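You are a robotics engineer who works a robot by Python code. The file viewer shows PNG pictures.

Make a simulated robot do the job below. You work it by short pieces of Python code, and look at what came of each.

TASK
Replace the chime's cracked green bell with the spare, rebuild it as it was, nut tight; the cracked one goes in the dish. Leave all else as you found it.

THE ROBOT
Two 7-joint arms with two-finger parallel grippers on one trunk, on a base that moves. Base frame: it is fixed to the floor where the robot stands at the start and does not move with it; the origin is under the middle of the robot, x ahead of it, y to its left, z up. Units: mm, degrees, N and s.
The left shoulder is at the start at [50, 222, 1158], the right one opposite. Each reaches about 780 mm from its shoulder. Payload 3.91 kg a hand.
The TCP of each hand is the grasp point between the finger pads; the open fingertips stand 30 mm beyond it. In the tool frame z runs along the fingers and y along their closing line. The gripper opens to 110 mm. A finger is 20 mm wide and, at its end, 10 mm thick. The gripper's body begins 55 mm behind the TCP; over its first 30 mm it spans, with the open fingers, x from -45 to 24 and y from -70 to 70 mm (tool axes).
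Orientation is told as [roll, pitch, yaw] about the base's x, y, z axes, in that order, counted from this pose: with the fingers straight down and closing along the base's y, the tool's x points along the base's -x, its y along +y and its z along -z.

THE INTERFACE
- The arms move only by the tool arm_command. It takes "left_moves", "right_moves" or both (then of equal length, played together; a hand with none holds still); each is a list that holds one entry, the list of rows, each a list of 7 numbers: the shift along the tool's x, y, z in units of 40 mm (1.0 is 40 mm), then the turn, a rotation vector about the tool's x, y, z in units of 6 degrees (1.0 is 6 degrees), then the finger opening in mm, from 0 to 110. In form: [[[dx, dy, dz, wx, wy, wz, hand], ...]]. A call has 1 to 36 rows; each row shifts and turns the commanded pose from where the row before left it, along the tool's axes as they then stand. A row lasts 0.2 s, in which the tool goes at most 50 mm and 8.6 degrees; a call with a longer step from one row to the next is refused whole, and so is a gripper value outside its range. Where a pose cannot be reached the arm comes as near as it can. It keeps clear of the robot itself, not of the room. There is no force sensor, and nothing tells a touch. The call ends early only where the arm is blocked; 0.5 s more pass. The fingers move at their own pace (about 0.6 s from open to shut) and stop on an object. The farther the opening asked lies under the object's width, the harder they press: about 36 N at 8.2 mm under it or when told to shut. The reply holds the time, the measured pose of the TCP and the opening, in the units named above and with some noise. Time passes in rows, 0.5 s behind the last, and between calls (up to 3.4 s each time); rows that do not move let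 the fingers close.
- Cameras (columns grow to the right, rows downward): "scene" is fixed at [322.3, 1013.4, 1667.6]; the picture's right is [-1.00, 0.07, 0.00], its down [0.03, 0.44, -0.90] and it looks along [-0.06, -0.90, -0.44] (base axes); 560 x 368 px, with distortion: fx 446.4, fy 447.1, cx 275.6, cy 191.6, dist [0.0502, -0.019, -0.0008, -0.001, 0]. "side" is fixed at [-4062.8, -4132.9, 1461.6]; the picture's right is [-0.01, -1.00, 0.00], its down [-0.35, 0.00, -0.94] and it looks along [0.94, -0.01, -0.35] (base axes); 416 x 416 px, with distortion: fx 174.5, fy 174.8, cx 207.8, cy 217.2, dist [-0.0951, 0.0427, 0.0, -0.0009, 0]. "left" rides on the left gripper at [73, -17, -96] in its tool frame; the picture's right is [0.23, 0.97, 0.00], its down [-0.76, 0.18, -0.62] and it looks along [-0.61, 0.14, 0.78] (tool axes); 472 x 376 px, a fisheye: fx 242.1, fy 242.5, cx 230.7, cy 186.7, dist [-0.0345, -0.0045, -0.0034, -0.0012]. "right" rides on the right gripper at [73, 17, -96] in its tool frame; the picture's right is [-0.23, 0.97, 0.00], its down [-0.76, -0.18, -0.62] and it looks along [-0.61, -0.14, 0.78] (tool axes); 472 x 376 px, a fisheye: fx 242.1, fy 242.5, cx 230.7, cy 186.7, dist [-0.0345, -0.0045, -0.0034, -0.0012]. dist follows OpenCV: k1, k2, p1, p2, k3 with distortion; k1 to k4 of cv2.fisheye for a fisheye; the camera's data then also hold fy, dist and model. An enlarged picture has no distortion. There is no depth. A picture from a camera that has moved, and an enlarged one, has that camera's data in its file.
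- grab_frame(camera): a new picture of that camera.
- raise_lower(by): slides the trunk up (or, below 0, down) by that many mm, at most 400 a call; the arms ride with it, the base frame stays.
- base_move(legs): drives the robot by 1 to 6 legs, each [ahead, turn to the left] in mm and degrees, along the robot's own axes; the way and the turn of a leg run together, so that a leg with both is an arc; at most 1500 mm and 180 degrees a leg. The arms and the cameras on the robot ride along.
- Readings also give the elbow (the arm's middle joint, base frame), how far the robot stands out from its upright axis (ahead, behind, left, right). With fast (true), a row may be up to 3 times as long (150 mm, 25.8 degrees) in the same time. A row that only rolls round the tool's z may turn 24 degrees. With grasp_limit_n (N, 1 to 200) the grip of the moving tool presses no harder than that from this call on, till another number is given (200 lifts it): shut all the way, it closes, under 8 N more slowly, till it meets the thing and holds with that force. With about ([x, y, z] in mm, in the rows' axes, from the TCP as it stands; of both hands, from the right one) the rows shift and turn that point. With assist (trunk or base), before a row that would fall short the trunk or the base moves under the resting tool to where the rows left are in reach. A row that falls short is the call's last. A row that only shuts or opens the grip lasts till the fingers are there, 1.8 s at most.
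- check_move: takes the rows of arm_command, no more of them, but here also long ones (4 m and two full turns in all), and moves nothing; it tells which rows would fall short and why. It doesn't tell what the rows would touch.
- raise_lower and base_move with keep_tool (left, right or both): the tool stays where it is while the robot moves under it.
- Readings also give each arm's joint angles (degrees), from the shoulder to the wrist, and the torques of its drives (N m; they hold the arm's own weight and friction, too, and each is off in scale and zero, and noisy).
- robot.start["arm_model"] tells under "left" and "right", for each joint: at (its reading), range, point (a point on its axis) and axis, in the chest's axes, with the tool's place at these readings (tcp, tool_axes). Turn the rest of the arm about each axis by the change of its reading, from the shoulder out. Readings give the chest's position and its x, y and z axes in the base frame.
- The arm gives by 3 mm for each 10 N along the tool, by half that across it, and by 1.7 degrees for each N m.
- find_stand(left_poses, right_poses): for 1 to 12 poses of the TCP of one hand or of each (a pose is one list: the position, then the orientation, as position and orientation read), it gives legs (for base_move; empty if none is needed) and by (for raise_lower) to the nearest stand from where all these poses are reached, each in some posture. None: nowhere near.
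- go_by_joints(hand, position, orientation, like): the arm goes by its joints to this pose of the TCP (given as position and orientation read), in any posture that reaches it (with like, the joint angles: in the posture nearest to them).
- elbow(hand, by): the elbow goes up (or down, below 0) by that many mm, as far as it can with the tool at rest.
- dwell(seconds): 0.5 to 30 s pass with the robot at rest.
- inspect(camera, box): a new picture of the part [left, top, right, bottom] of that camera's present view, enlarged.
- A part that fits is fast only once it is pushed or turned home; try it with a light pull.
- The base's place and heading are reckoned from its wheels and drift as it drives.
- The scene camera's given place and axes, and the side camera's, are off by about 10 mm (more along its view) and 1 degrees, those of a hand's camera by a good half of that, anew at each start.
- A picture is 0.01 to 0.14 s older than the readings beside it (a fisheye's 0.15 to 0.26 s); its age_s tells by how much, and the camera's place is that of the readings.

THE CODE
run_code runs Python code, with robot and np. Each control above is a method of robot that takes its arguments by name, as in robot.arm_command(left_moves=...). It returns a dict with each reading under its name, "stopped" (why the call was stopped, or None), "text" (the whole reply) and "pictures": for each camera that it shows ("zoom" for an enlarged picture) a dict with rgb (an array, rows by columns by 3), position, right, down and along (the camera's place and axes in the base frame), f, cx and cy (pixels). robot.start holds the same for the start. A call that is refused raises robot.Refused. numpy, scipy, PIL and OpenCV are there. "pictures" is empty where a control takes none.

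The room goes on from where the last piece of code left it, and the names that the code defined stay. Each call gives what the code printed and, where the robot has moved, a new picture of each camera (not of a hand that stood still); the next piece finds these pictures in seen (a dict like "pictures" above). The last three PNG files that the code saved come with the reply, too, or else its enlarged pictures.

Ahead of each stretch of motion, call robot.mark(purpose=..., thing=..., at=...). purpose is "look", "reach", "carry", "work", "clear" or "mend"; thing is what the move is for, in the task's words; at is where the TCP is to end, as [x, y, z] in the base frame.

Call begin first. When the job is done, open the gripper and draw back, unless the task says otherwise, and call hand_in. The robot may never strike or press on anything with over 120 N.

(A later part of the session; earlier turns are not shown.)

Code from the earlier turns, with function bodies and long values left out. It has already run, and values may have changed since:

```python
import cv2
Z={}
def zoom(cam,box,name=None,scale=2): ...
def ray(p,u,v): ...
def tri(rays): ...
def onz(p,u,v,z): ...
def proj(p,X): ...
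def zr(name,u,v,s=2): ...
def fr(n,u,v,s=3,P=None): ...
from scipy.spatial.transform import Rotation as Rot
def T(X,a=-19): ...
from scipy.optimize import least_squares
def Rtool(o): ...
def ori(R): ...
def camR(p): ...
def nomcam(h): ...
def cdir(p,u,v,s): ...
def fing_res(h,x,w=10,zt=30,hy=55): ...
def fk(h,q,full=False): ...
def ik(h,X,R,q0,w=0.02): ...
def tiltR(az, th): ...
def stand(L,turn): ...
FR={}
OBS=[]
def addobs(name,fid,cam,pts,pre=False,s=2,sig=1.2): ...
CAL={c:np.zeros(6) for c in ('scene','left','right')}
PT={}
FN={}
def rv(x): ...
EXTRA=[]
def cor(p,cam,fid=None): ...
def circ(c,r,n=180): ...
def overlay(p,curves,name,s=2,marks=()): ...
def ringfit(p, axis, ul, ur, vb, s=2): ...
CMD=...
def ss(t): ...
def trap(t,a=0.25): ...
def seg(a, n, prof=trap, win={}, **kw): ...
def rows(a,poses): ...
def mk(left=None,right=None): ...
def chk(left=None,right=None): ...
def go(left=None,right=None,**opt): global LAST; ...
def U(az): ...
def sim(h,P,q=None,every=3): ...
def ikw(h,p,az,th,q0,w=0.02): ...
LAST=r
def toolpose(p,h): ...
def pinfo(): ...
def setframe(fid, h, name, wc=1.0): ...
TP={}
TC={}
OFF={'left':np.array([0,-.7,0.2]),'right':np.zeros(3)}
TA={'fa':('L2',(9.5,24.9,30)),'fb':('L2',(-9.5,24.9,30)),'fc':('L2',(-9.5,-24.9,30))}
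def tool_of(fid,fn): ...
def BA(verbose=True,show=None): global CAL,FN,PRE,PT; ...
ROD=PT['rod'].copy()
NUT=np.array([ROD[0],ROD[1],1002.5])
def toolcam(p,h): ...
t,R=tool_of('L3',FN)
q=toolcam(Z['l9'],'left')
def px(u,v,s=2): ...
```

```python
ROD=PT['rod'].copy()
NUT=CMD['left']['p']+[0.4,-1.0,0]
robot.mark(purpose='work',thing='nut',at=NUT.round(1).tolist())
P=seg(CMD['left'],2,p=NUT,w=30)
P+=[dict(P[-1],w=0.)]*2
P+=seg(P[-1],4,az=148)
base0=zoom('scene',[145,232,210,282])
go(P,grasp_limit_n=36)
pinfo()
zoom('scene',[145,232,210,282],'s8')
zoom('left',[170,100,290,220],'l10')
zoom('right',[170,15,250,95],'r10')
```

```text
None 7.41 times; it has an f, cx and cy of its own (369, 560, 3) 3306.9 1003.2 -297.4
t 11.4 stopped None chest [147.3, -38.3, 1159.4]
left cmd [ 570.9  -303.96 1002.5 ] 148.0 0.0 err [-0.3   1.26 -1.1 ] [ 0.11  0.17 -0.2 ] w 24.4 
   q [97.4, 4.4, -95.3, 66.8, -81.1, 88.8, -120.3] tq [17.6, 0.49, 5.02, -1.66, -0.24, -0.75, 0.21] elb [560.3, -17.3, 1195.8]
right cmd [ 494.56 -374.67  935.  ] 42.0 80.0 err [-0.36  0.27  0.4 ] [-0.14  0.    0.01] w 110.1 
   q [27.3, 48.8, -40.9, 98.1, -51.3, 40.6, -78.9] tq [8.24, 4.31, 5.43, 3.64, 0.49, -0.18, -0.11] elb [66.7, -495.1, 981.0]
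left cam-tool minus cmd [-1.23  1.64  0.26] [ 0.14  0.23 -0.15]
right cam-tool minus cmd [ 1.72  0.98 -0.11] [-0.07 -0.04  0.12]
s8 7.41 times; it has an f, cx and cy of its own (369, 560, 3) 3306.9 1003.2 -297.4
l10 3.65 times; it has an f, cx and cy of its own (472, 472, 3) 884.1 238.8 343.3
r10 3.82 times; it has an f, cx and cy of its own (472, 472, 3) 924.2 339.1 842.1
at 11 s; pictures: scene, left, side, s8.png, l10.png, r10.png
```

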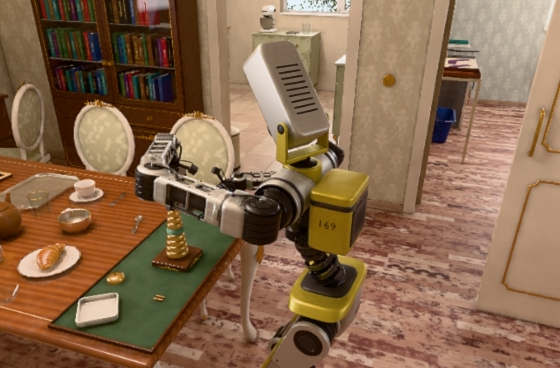

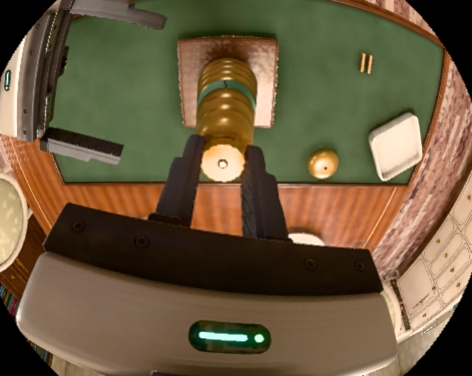

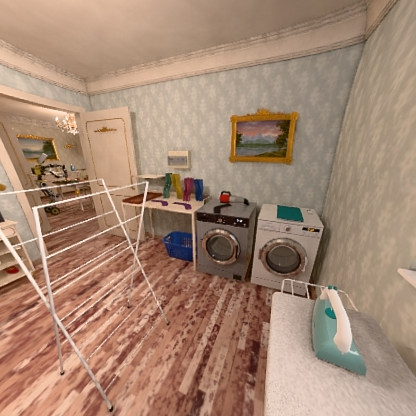

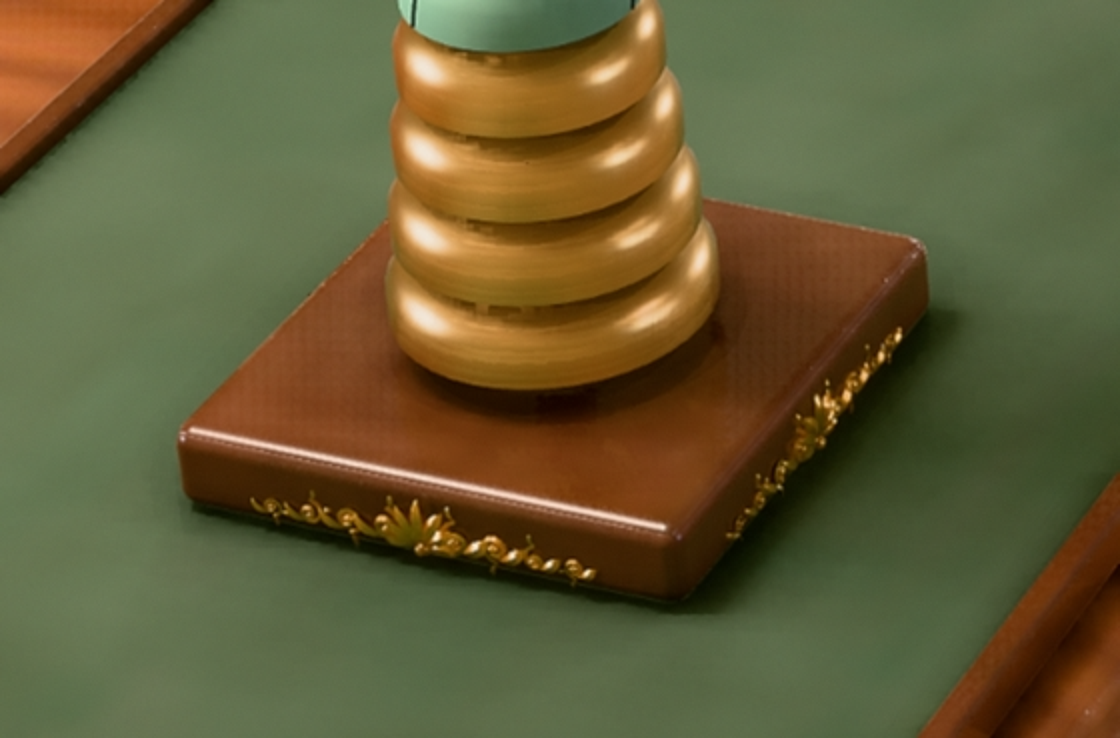

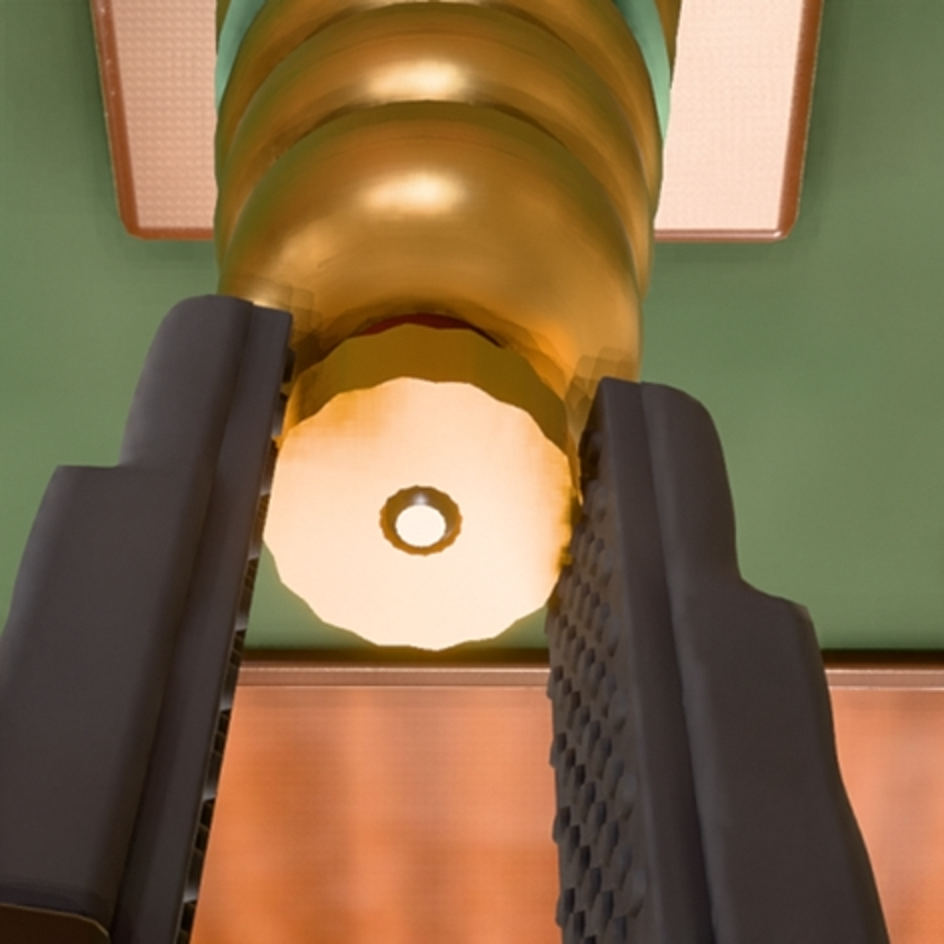

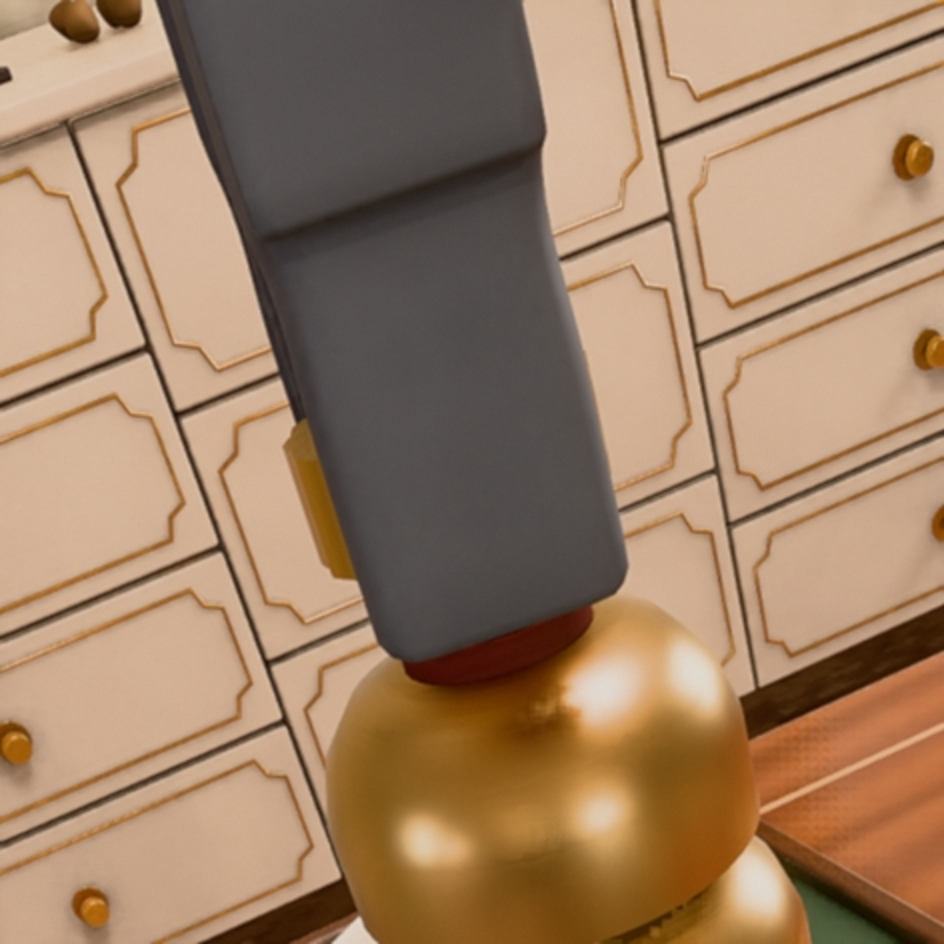

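```python
NC=np.array([571.0,-304.1,0]); ECC=0.9
def screw(a,az1,z1,n,ecc,w=None,C=None):
    C=NC if C is None else C; out=[]
    e0=a['p']-(C+ecc*U(a['az'])); e0[2]=0
    for i in range(1,n+1):
        s=float(trap(i/n,.15)); az=a['az']+(az1-a['az'])*s
        p=C+ecc*U(az)+e0*max(0,1-i/3); p[2]=a['p'][2]+(z1-a['p'][2])*s
        out.append(dict(p=p,az=az,th=0.,w=a['w'] if w is None else w))
    return out
P=screw(CMD['left'],430,1004.0,15,ECC)
chk(P)
go(P)
pinfo()
zoom('left',[170,100,290,220],'l11')
zoom('right',[170,15,250,95],'r11')
```

```text
left_moves 15 max step 0.3647632657599456 22.1176470588236
every row is in reach
t 15.0 stopped None chest [149.5, -38.3, 1157.2]
left cmd [ 571.31 -303.25 1004.  ] 430.0 0.0 err [-1.01  0.25 -1.4 ] [0.13 0.06 0.2 ] w 24.4 
   q [108.8, 1.7, -113.4, 67.2, -63.3, 77.7, 158.6] tq [18.08, 1.38, 4.93, -3.06, 0.12, -0.17, 0.17] elb [542.9, -19.9, 1244.8]
right cmd [ 494.56 -374.67  935.  ] 42.0 80.0 err [-0.06 -0.03  0.2 ] [-0.11  0.04  0.1 ] w 110.1 
   q [27.5, 49.0, -41.0, 98.4, -51.4, 40.6, -78.5] tq [8.42, 4.54, 5.58, 3.6, 0.52, -0.14, -0.13] elb [69.7, -495.3, 982.7]
left cam-tool minus cmd [-1.59  1.27 -0.13] [ 0.09 -0.09  0.12]
right cam-tool minus cmd [ 1.99  0.62 -0.29] [-0.04 -0.02  0.12]
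l11 3.65 times; it has an f, cx and cy of its own (472, 472, 3) 884.1 238.8 343.3
r11 3.82 times; it has an f, cx and cy of its own (472, 472, 3) 924.2 339.1 842.1
at 15 s; pictures: scene, left, side, l11.png, r11.png
```

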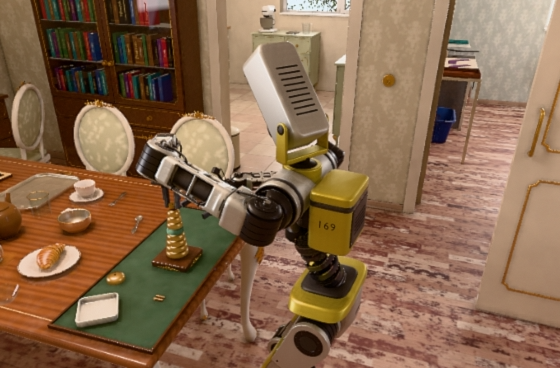

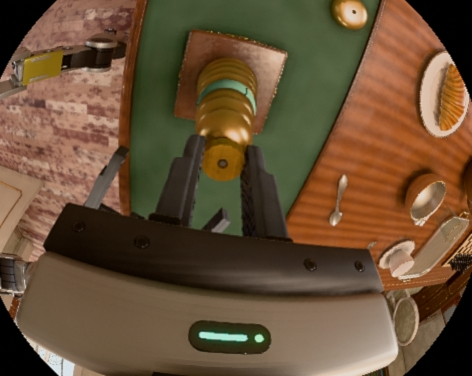

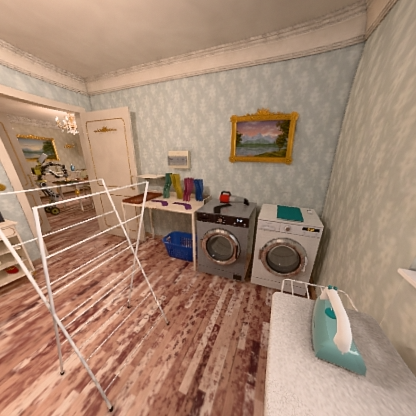

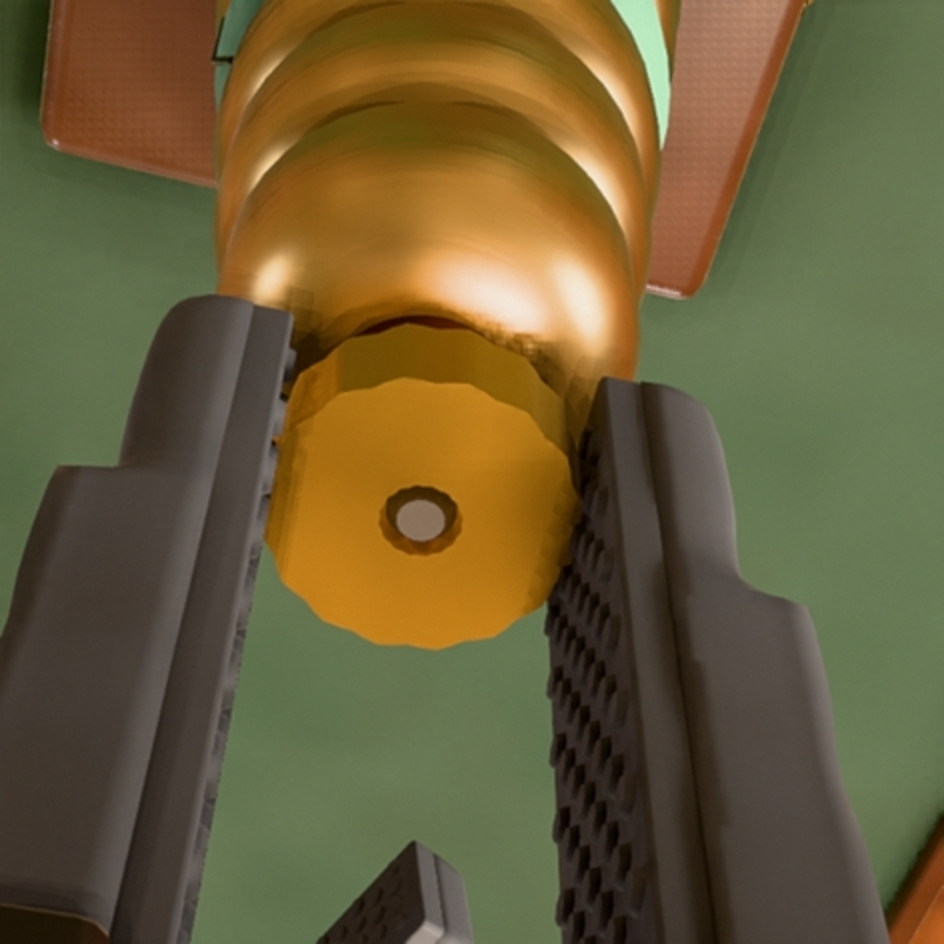

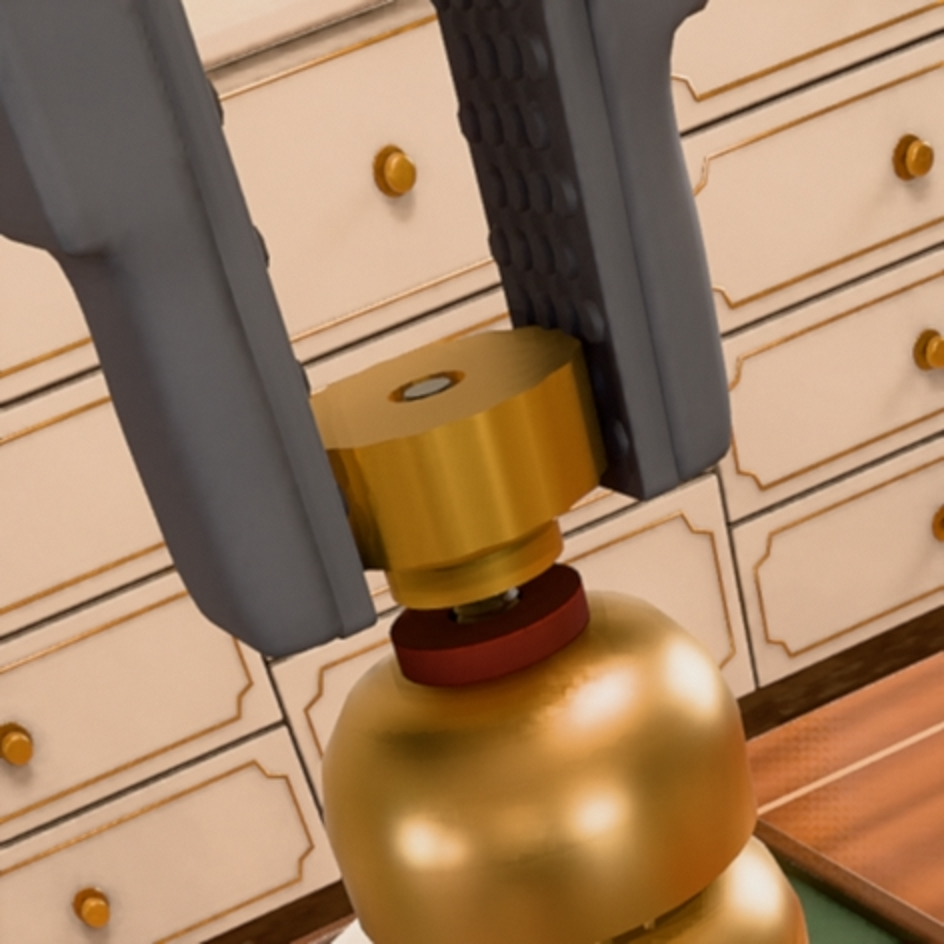

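```python
def cycle(a,az0,az1,z0,z1,ecc=0.3,n=16,wopen=34.):
    P=[dict(a,w=wopen)]
    P+=screw(P[-1],az0,z0,n,ecc)
    P+=[dict(P[-1],w=0.)]
    P+=screw(P[-1],az1,z1,n+1,ecc)
    return P
P=cycle(CMD['left'],108,434,1003.3,1005.3)
chk(P)
go(P)
pinfo()
zoom('left',[170,100,290,220],'l12')
zoom('right',[170,15,250,95],'r12')
```

```text
left_moves 35 max step 0.28512271777815756 23.676470588235336
every row is in reach
t 23.7 stopped None chest [150.1, -37.7, 1160.4]
left cmd [ 571.08 -303.81 1005.3 ] 434.0 0.0 err [-0.48 -0.59 -2.8 ] [0.03 0.1  0.1 ] w 24.7 
   q [108.2, 1.8, -113.0, 67.0, -63.9, 77.8, 162.6] tq [19.01, 1.81, 5.43, -3.48, 0.09, 0.12, 0.06] elb [548.8, -21.5, 1245.4]
right cmd [ 494.56 -374.67  935.  ] 42.0 80.0 err [-0.06 -0.43  0.  ] [-0.09  0.05  0.2 ] w 110.1 
   q [27.1, 48.7, -40.9, 97.9, -51.2, 40.7, -79.2] tq [8.54, 4.89, 5.5, 3.72, 0.5, -0.16, -0.13] elb [68.3, -496.9, 981.1]
left cam-tool minus cmd [-1.27 -0.52 -0.89] [0.08 0.05 0.06]
right cam-tool minus cmd [ 1.98  0.34 -0.59] [-0.03 -0.01  0.12]
l12 3.65 times; it has an f, cx and cy of its own (472, 472, 3) 884.1 238.8 343.3
r12 3.82 times; it has an f, cx and cy of its own (472, 472, 3) 924.2 339.1 842.1
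at 24 s; pictures: scene, left, side, l12.png, r12.png
```

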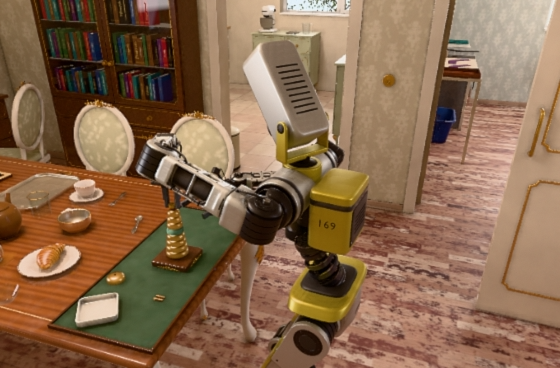

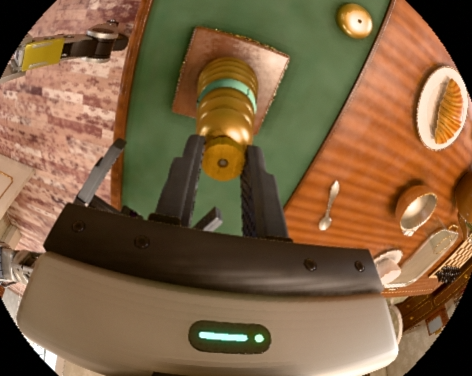

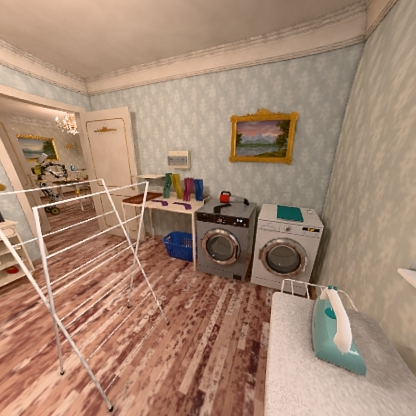

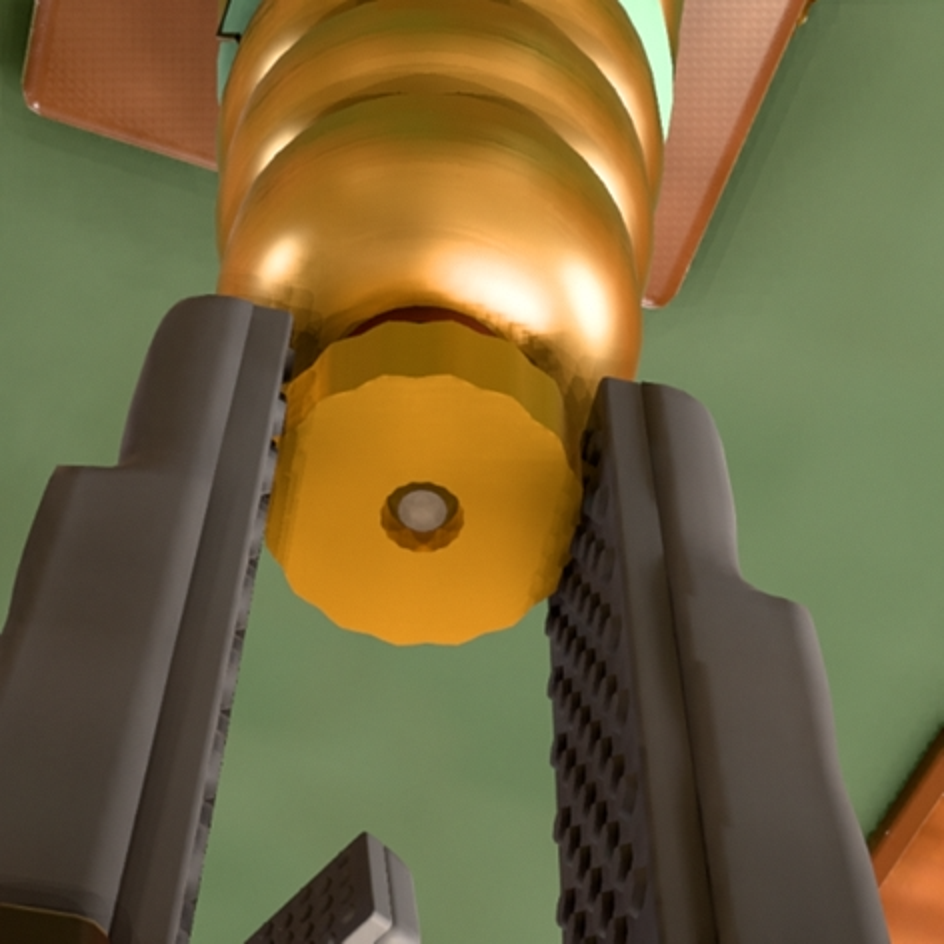

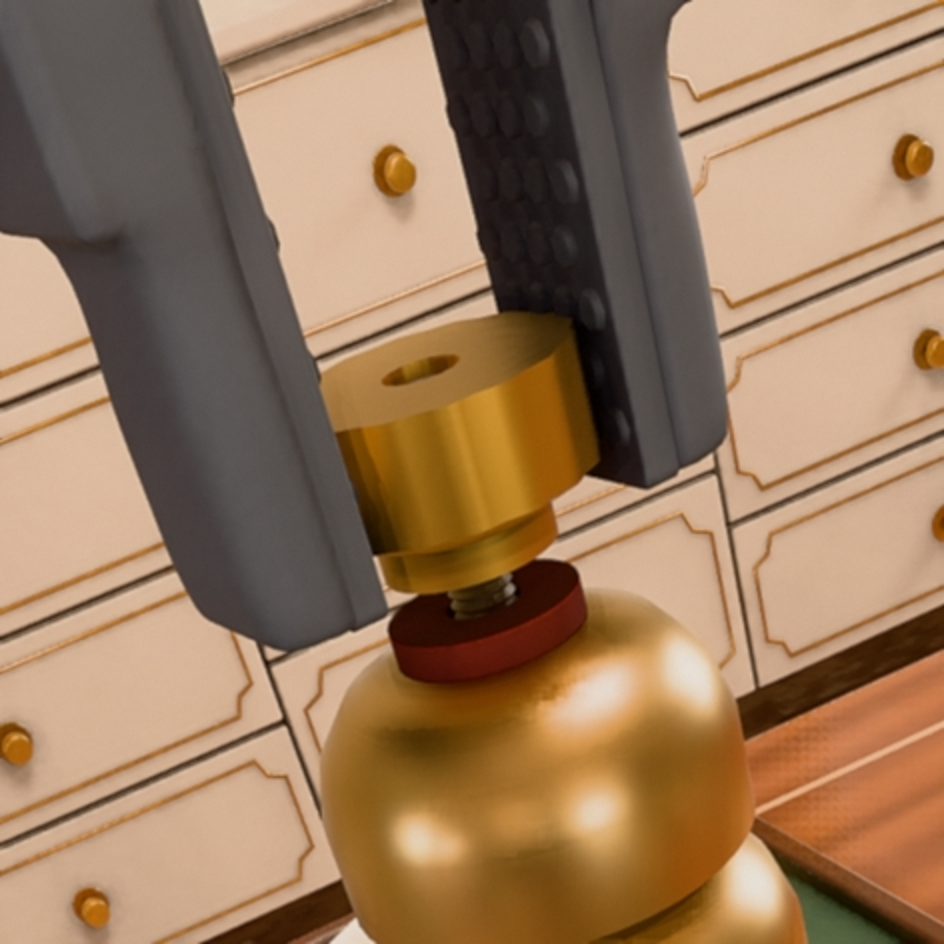

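```python
P=cycle(CMD['left'],108,434,1004.6,1006.3)
go(P)
pinfo()
zoom('left',[170,100,290,220],'l13')
zoom('right',[170,15,250,95],'r13')
```

```text
t 31.9 stopped None chest [148.7, -38.6, 1156.8]
left cmd [ 571.08 -303.81 1006.3 ] 434.0 0.0 err [-0.38  0.01 -2.5 ] [0.03 0.1  0.  ] w 24.3 
   q [108.5, 1.9, -112.8, 67.0, -63.7, 78.2, 162.5] tq [18.21, 1.14, 4.9, -3.42, 0.15, -0.05, 0.23] elb [546.3, -20.2, 1243.4]
right cmd [ 494.56 -374.67  935.  ] 42.0 80.0 err [-0.16 -0.33  0.  ] [-0.09  0.05  0.2 ] w 110.1 
   q [27.4, 48.9, -40.9, 98.3, -51.3, 40.6, -78.7] tq [8.47, 4.57, 5.43, 3.62, 0.49, -0.15, -0.12] elb [65.8, -498.0, 981.4]
left cam-tool minus cmd [ 0.13  0.81 -2.63] [0.1  0.08 0.11]
right cam-tool minus cmd [ 1.88  0.35 -0.48] [-0.03 -0.02  0.12]
l13 3.65 times; it has an f, cx and cy of its own (472, 472, 3) 884.1 238.8 343.3
r13 3.82 times; it has an f, cx and cy of its own (472, 472, 3) 924.2 339.1 842.1
at 32 s; pictures: scene, side, l13.png, r13.png
```

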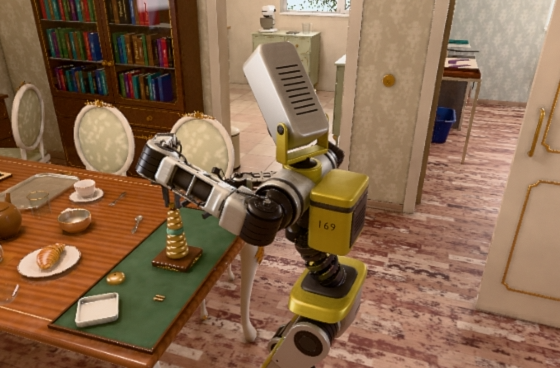

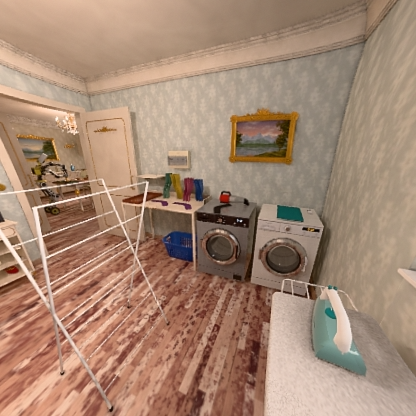

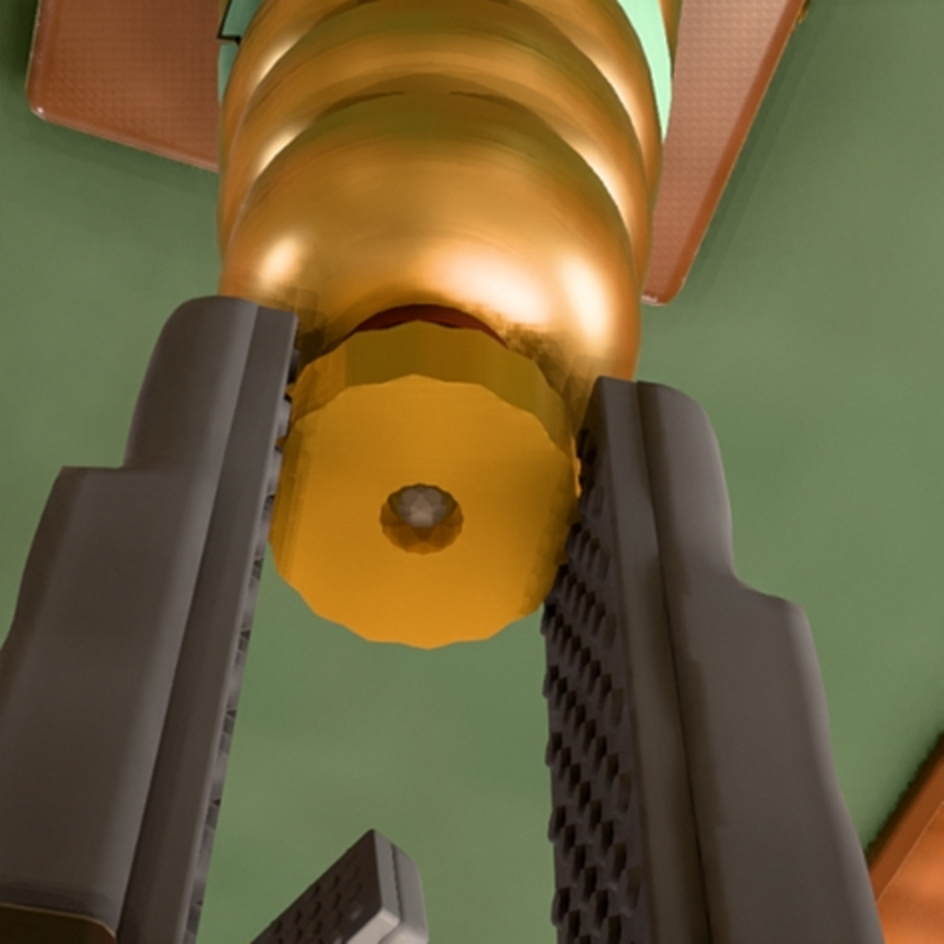

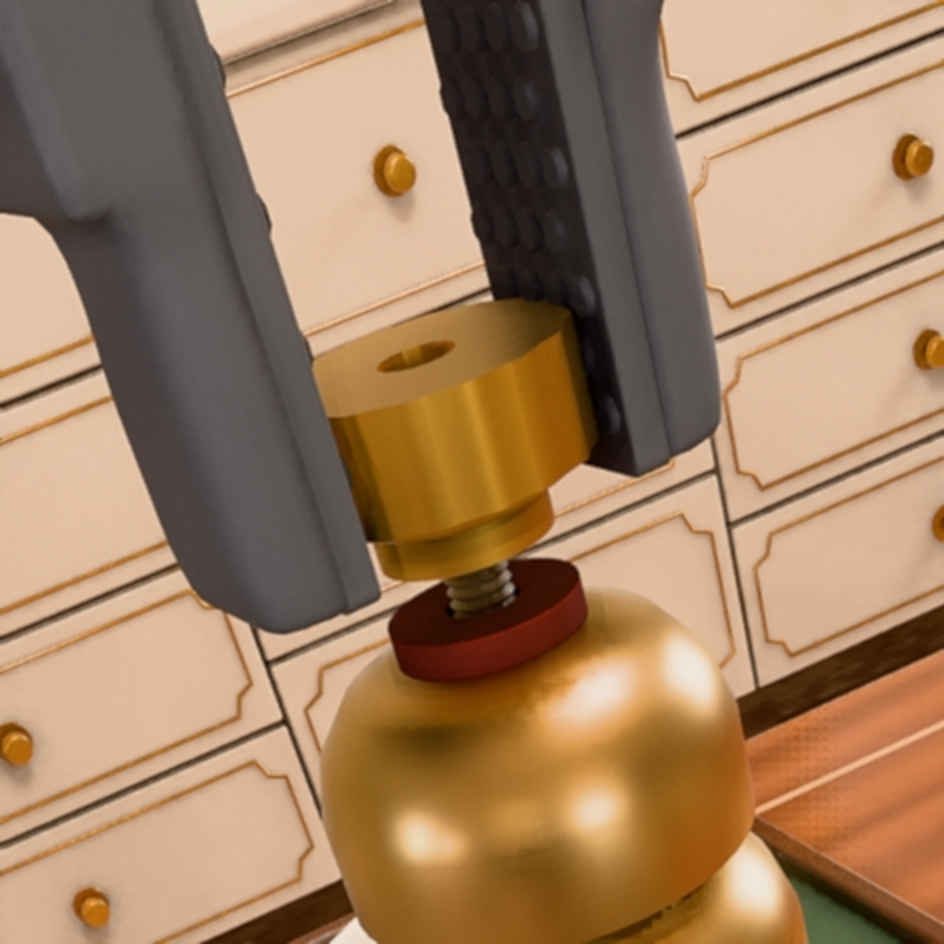

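```python
def shift(a,b,roi):
    x0,y0,x1,y1=roi
    A=cv2.cvtColor(a['rgb'],cv2.COLOR_RGB2GRAY).astype(np.float32)[y0:y1,x0:x1];B=cv2.cvtColor(b['rgb'],cv2.COLOR_RGB2GRAY).astype(np.float32)[y0:y1,x0:x1]
    W=np.eye(2,3,dtype=np.float32); cc,W=cv2.findTransformECC(A,B,W,cv2.MOTION_TRANSLATION); return W[:,2],round(cc,3)
def basecheck():
    b=robot.inspect(camera='scene',box=[145,232,210,282])['pictures']['zoom']
    print('base px shift (0.45 mm/px)',shift(base0,b,(80,200,220,290)),shift(base0,b,(380,100,480,240)))
basecheck()
P=cycle(CMD['left'],108,434,1005.8,1007.4)
go(P)
pinfo(); basecheck()
zoom('right',[170,15,250,95],'r14')
```

```text
base px shift (0.45 mm/px) (array([ 0.1 , -0.06], dtype=float32), 0.999) (array([ 0.06, -0.13], dtype=float32), 0.996)
t 40.6 stopped None chest [148.6, -38.5, 1161.1]
left cmd [ 571.08 -303.81 1007.4 ] 434.0 0.0 err [-0.08  0.91 -1.1 ] [0.03 0.1  0.1 ] w 23.2 
   q [108.2, 2.0, -112.2, 67.0, -64.3, 78.6, 162.6] tq [14.72, 1.02, 3.91, -2.53, -0.01, -0.21, 0.07] elb [549.0, -17.3, 1244.6]
right cmd [ 494.56 -374.67  935.  ] 42.0 80.0 err [-0.26 -0.23  0.2 ] [-0.12  0.03  0.01] w 110.1 
   q [28.0, 49.4, -42.2, 98.1, -50.0, 40.1, -79.8] tq [8.53, 4.75, 5.55, 3.48, 0.51, -0.13, -0.14] elb [67.9, -497.8, 982.3]
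left cam-tool minus cmd [-0.79  1.7  -1.11] [0.09 0.11 0.04]
right cam-tool minus cmd [ 1.81  0.52 -0.28] [-0.04 -0.04  0.13]
base px shift (0.45 mm/px) (array([ 0.13, -0.04], dtype=float32), 0.999) (array([ 0.1, -0.1], dtype=float32), 0.995)
r14 3.82 times; it has an f, cx and cy of its own (472, 472, 3) 924.2 339.1 842.1
at 41 s; pictures: scene, side, r14.png
```

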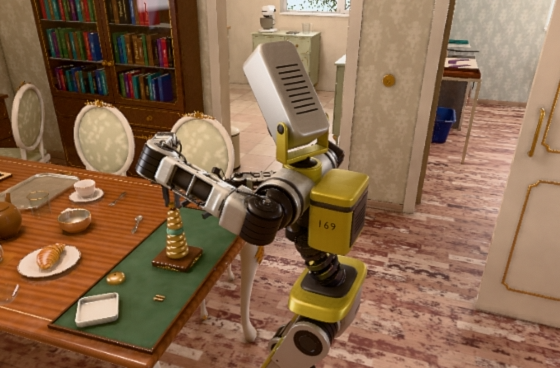

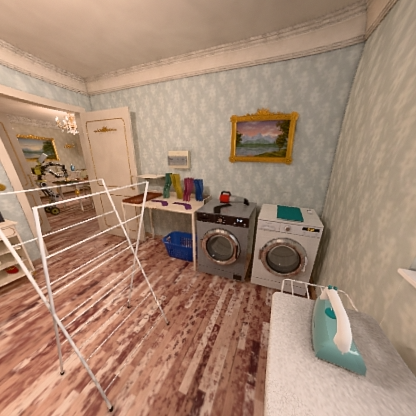

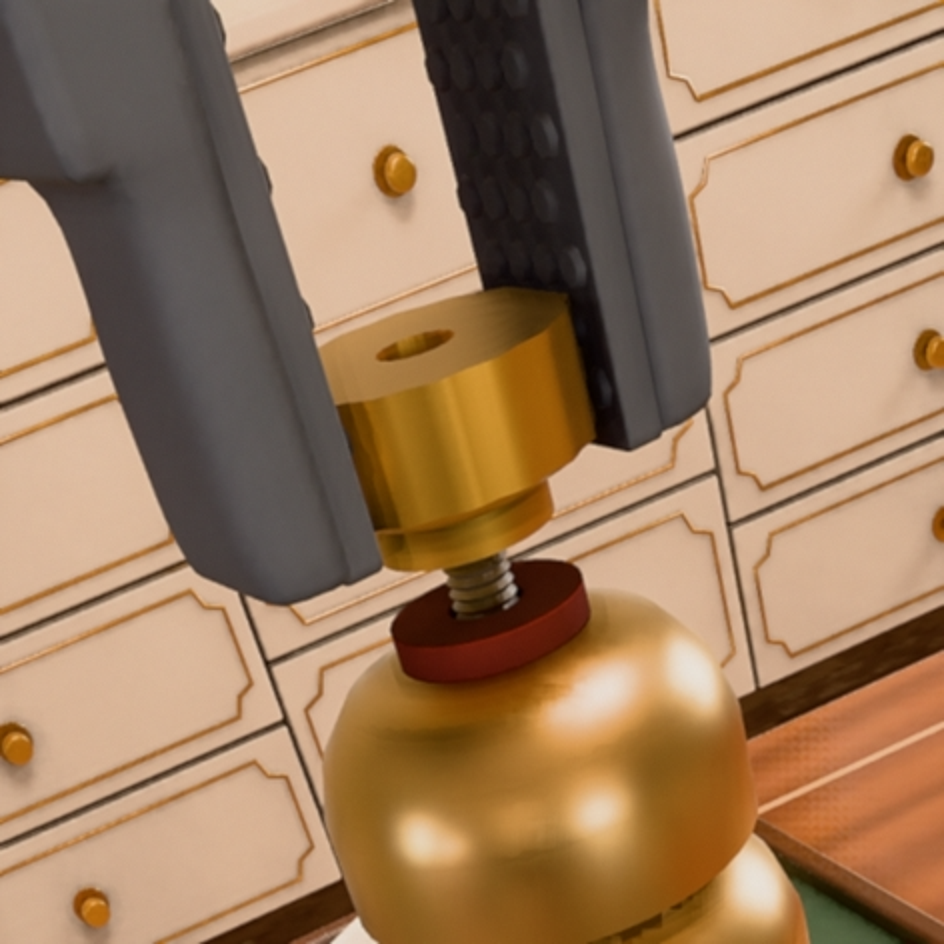

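```python
zoom('left',[170,100,290,220],'l14')
zoom('right',[190,35,220,65],'r14b')
```

```text
l14 3.65 times; it has an f, cx and cy of its own (472, 472, 3) 884.1 238.8 343.3
r14b 7.27 times; it has an f, cx and cy of its own (472, 472, 3) 1760.8 455.9 1382.5
at 41 s; pictures: l14.png, r14b.png
```

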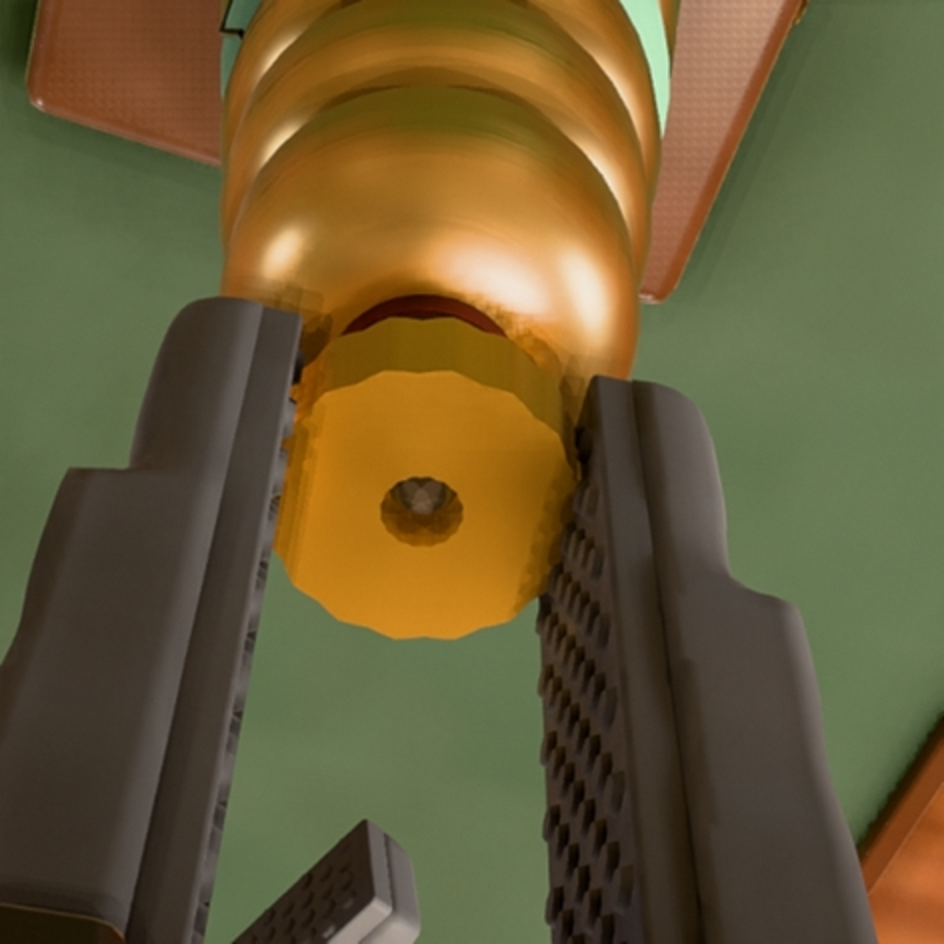

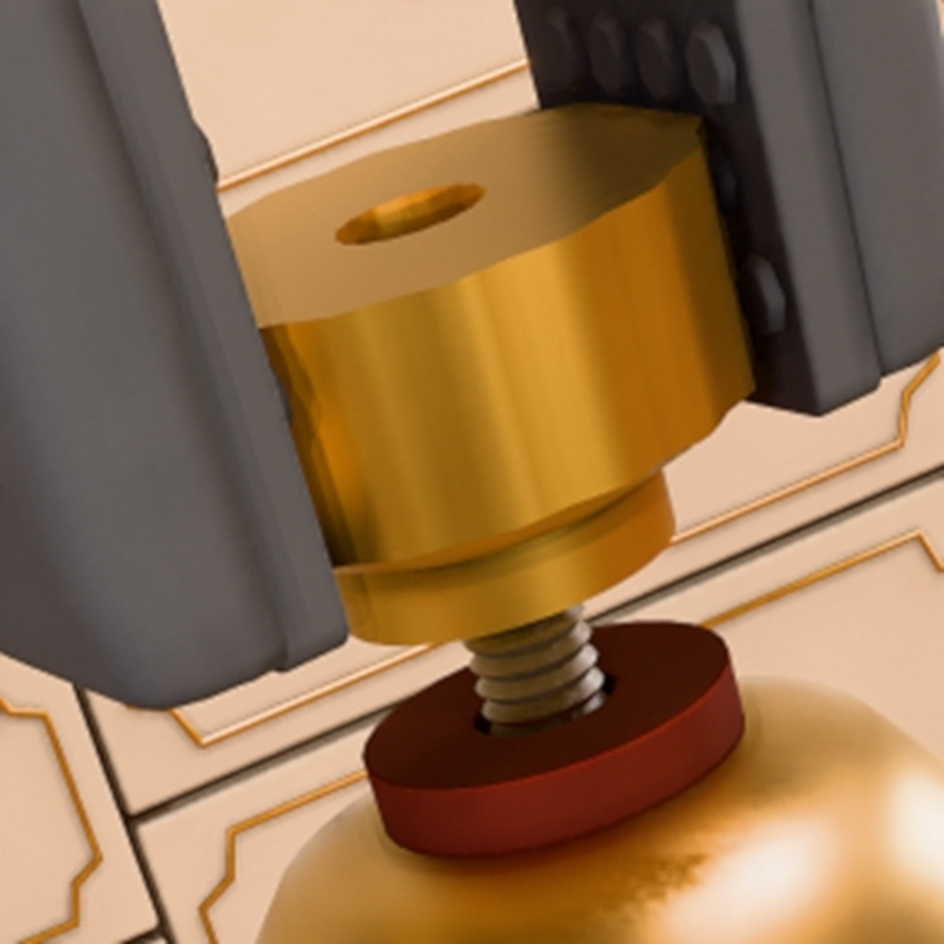

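```python
pp=cor(Z['r14'],'right'); print('px/mm',(proj(pp,ROD+[0,0,5])-proj(pp,ROD))*2/5)
P=cycle(CMD['left'],108,434,1005.9,1008.6)
go(P)
pinfo(); basecheck()
zoom('right',[170,15,250,95],'r15')
```

```text
px/mm [[ -4.   -14.39]]
t 48.9 stopped None chest [148.0, -38.9, 1157.7]
left cmd [ 571.08 -303.81 1008.6 ] 434.0 0.0 err [ 0.12  0.81 -1.5 ] [-0.08 -0.29 -0.  ] w 24.0 
   q [108.3, 2.2, -111.6, 67.5, -65.0, 78.7, 163.2] tq [16.88, 1.27, 4.73, -2.17, 0.23, -0.15, 0.1] elb [546.7, -21.3, 1246.3]
right cmd [ 494.56 -374.67  935.  ] 42.0 80.0 err [-0.16 -0.23  0.  ] [-0.16  0.12  0.2 ] w 110.1 
   q [28.1, 49.4, -42.2, 98.1, -50.0, 40.0, -79.6] tq [8.71, 4.73, 5.61, 3.6, 0.51, -0.13, -0.16] elb [67.9, -497.8, 982.3]
left cam-tool minus cmd [-1.01 -0.26 -0.06] [-0.12 -0.35  0.05]
right cam-tool minus cmd [ 1.89  0.44 -0.49] [-0.03 -0.02  0.12]
base px shift (0.45 mm/px) (array([ 0.15, -0.04], dtype=float32), 0.998) (array([ 0.11, -0.13], dtype=float32), 0.995)
r15 3.82 times; it has an f, cx and cy of its own (472, 472, 3) 924.2 339.1 842.1
at 49 s; pictures: scene, side, r15.png
```

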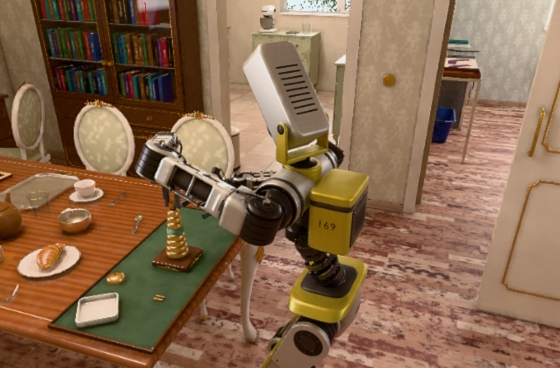

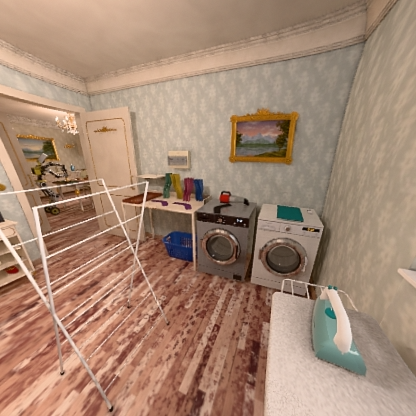

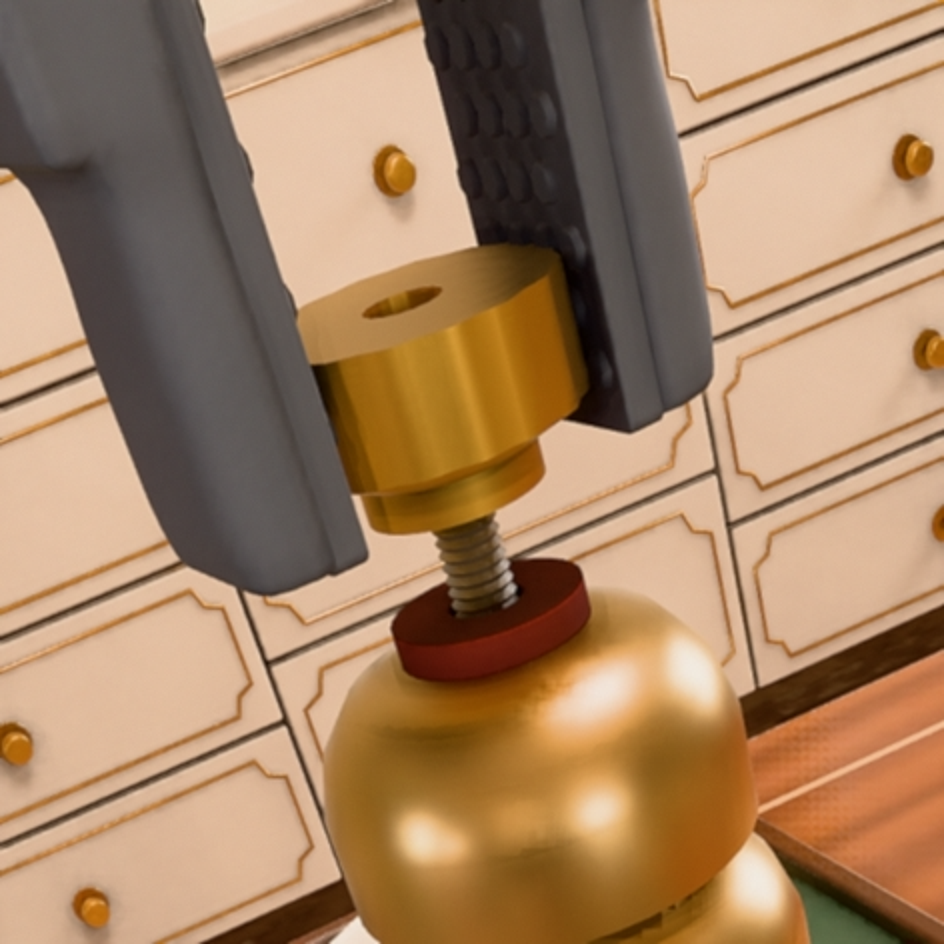

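```python
ROD=PT['rod'].copy()
p=cor(Z['s1'],'scene'); RIM={}
for n,a in dict(nuttop=(461,582,121),collar=(492,564,166),wash=(486,570,186),b1=(441,631,292),b2=(438,650,380),b3=(436,668,466),green=(432,688,552),b5=(430,706,639),b6=(428,724,723)).items():
    RIM[n]=ringfit(p,ROD,*a); print(n,RIM[n]*[2,1])
pr=cor(Z['r7'],'right','R2')
for n,a in dict(b2=(232,503,194),b3=(257,535,304),green=(280,564,400)).items(): print('right',n,ringfit(pr,ROD,*a)*[2,1])
p6=cor(Z['s6'],'scene'); print('spare',ringfit(p6,PT['spare'],274,836,585)*[2,1],PT['spare'],onz(p6,*px(535,265),PT['spare'][2]))
print('spare (right cam)',ringfit(pr,PT['spare'],523,655,221)*[2,1])
# base bottom edge from the scene picture
p3=cor(Z['s3'],'scene'); 
for z in (767,769,771): print(z,onz(p3,*px(688,600),z),'corner',PT['cnl'])
overlay(pr,[circ([ROD[0],ROD[1],z],r) for r,z in RIM.values()],'o2')
p15=cor(Z['r15'],'right','R2')
overlay(p15,[circ([ROD[0],ROD[1],z],r) for r,z in [(13.1,990.3),(13.1,981.3),(7.8,976.3),(9.1,965.5),(9.1,968.5)]],'o3',marks=[[ROD[0],ROD[1],977.6]])
```

```text
nuttop [ 26.15 983.58]
collar [ 15.63 969.57]
wash [ 18.26 965.26]
b1 [ 41.55 945.  ]
b2 [ 46.66 924.11]
b3 [ 51.38 903.4 ]
green [ 57.05 882.77]
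b5 [ 61.9  861.42]
b6 [ 66.8  840.66]
right b2 [ 47.96 926.28]
right b3 [ 52.82 905.66]
right green [ 57.68 884.93]
spare [ 56.36 768.49] [ 754.95 -201.43  787.86] [ 754.99 -201.87  787.86]
spare (right cam) [ 51.21 767.08]
767 [ 534.74 -225.5   767.  ] corner [ 537.33 -223.94  788.73]
769 [ 534.29 -222.73  769.  ] corner [ 537.33 -223.94  788.73]
771 [ 533.83 -219.97  771.  ] corner [ 537.33 -223.94  788.73]
at 49 s; pictures: o2.png, o3.png
```

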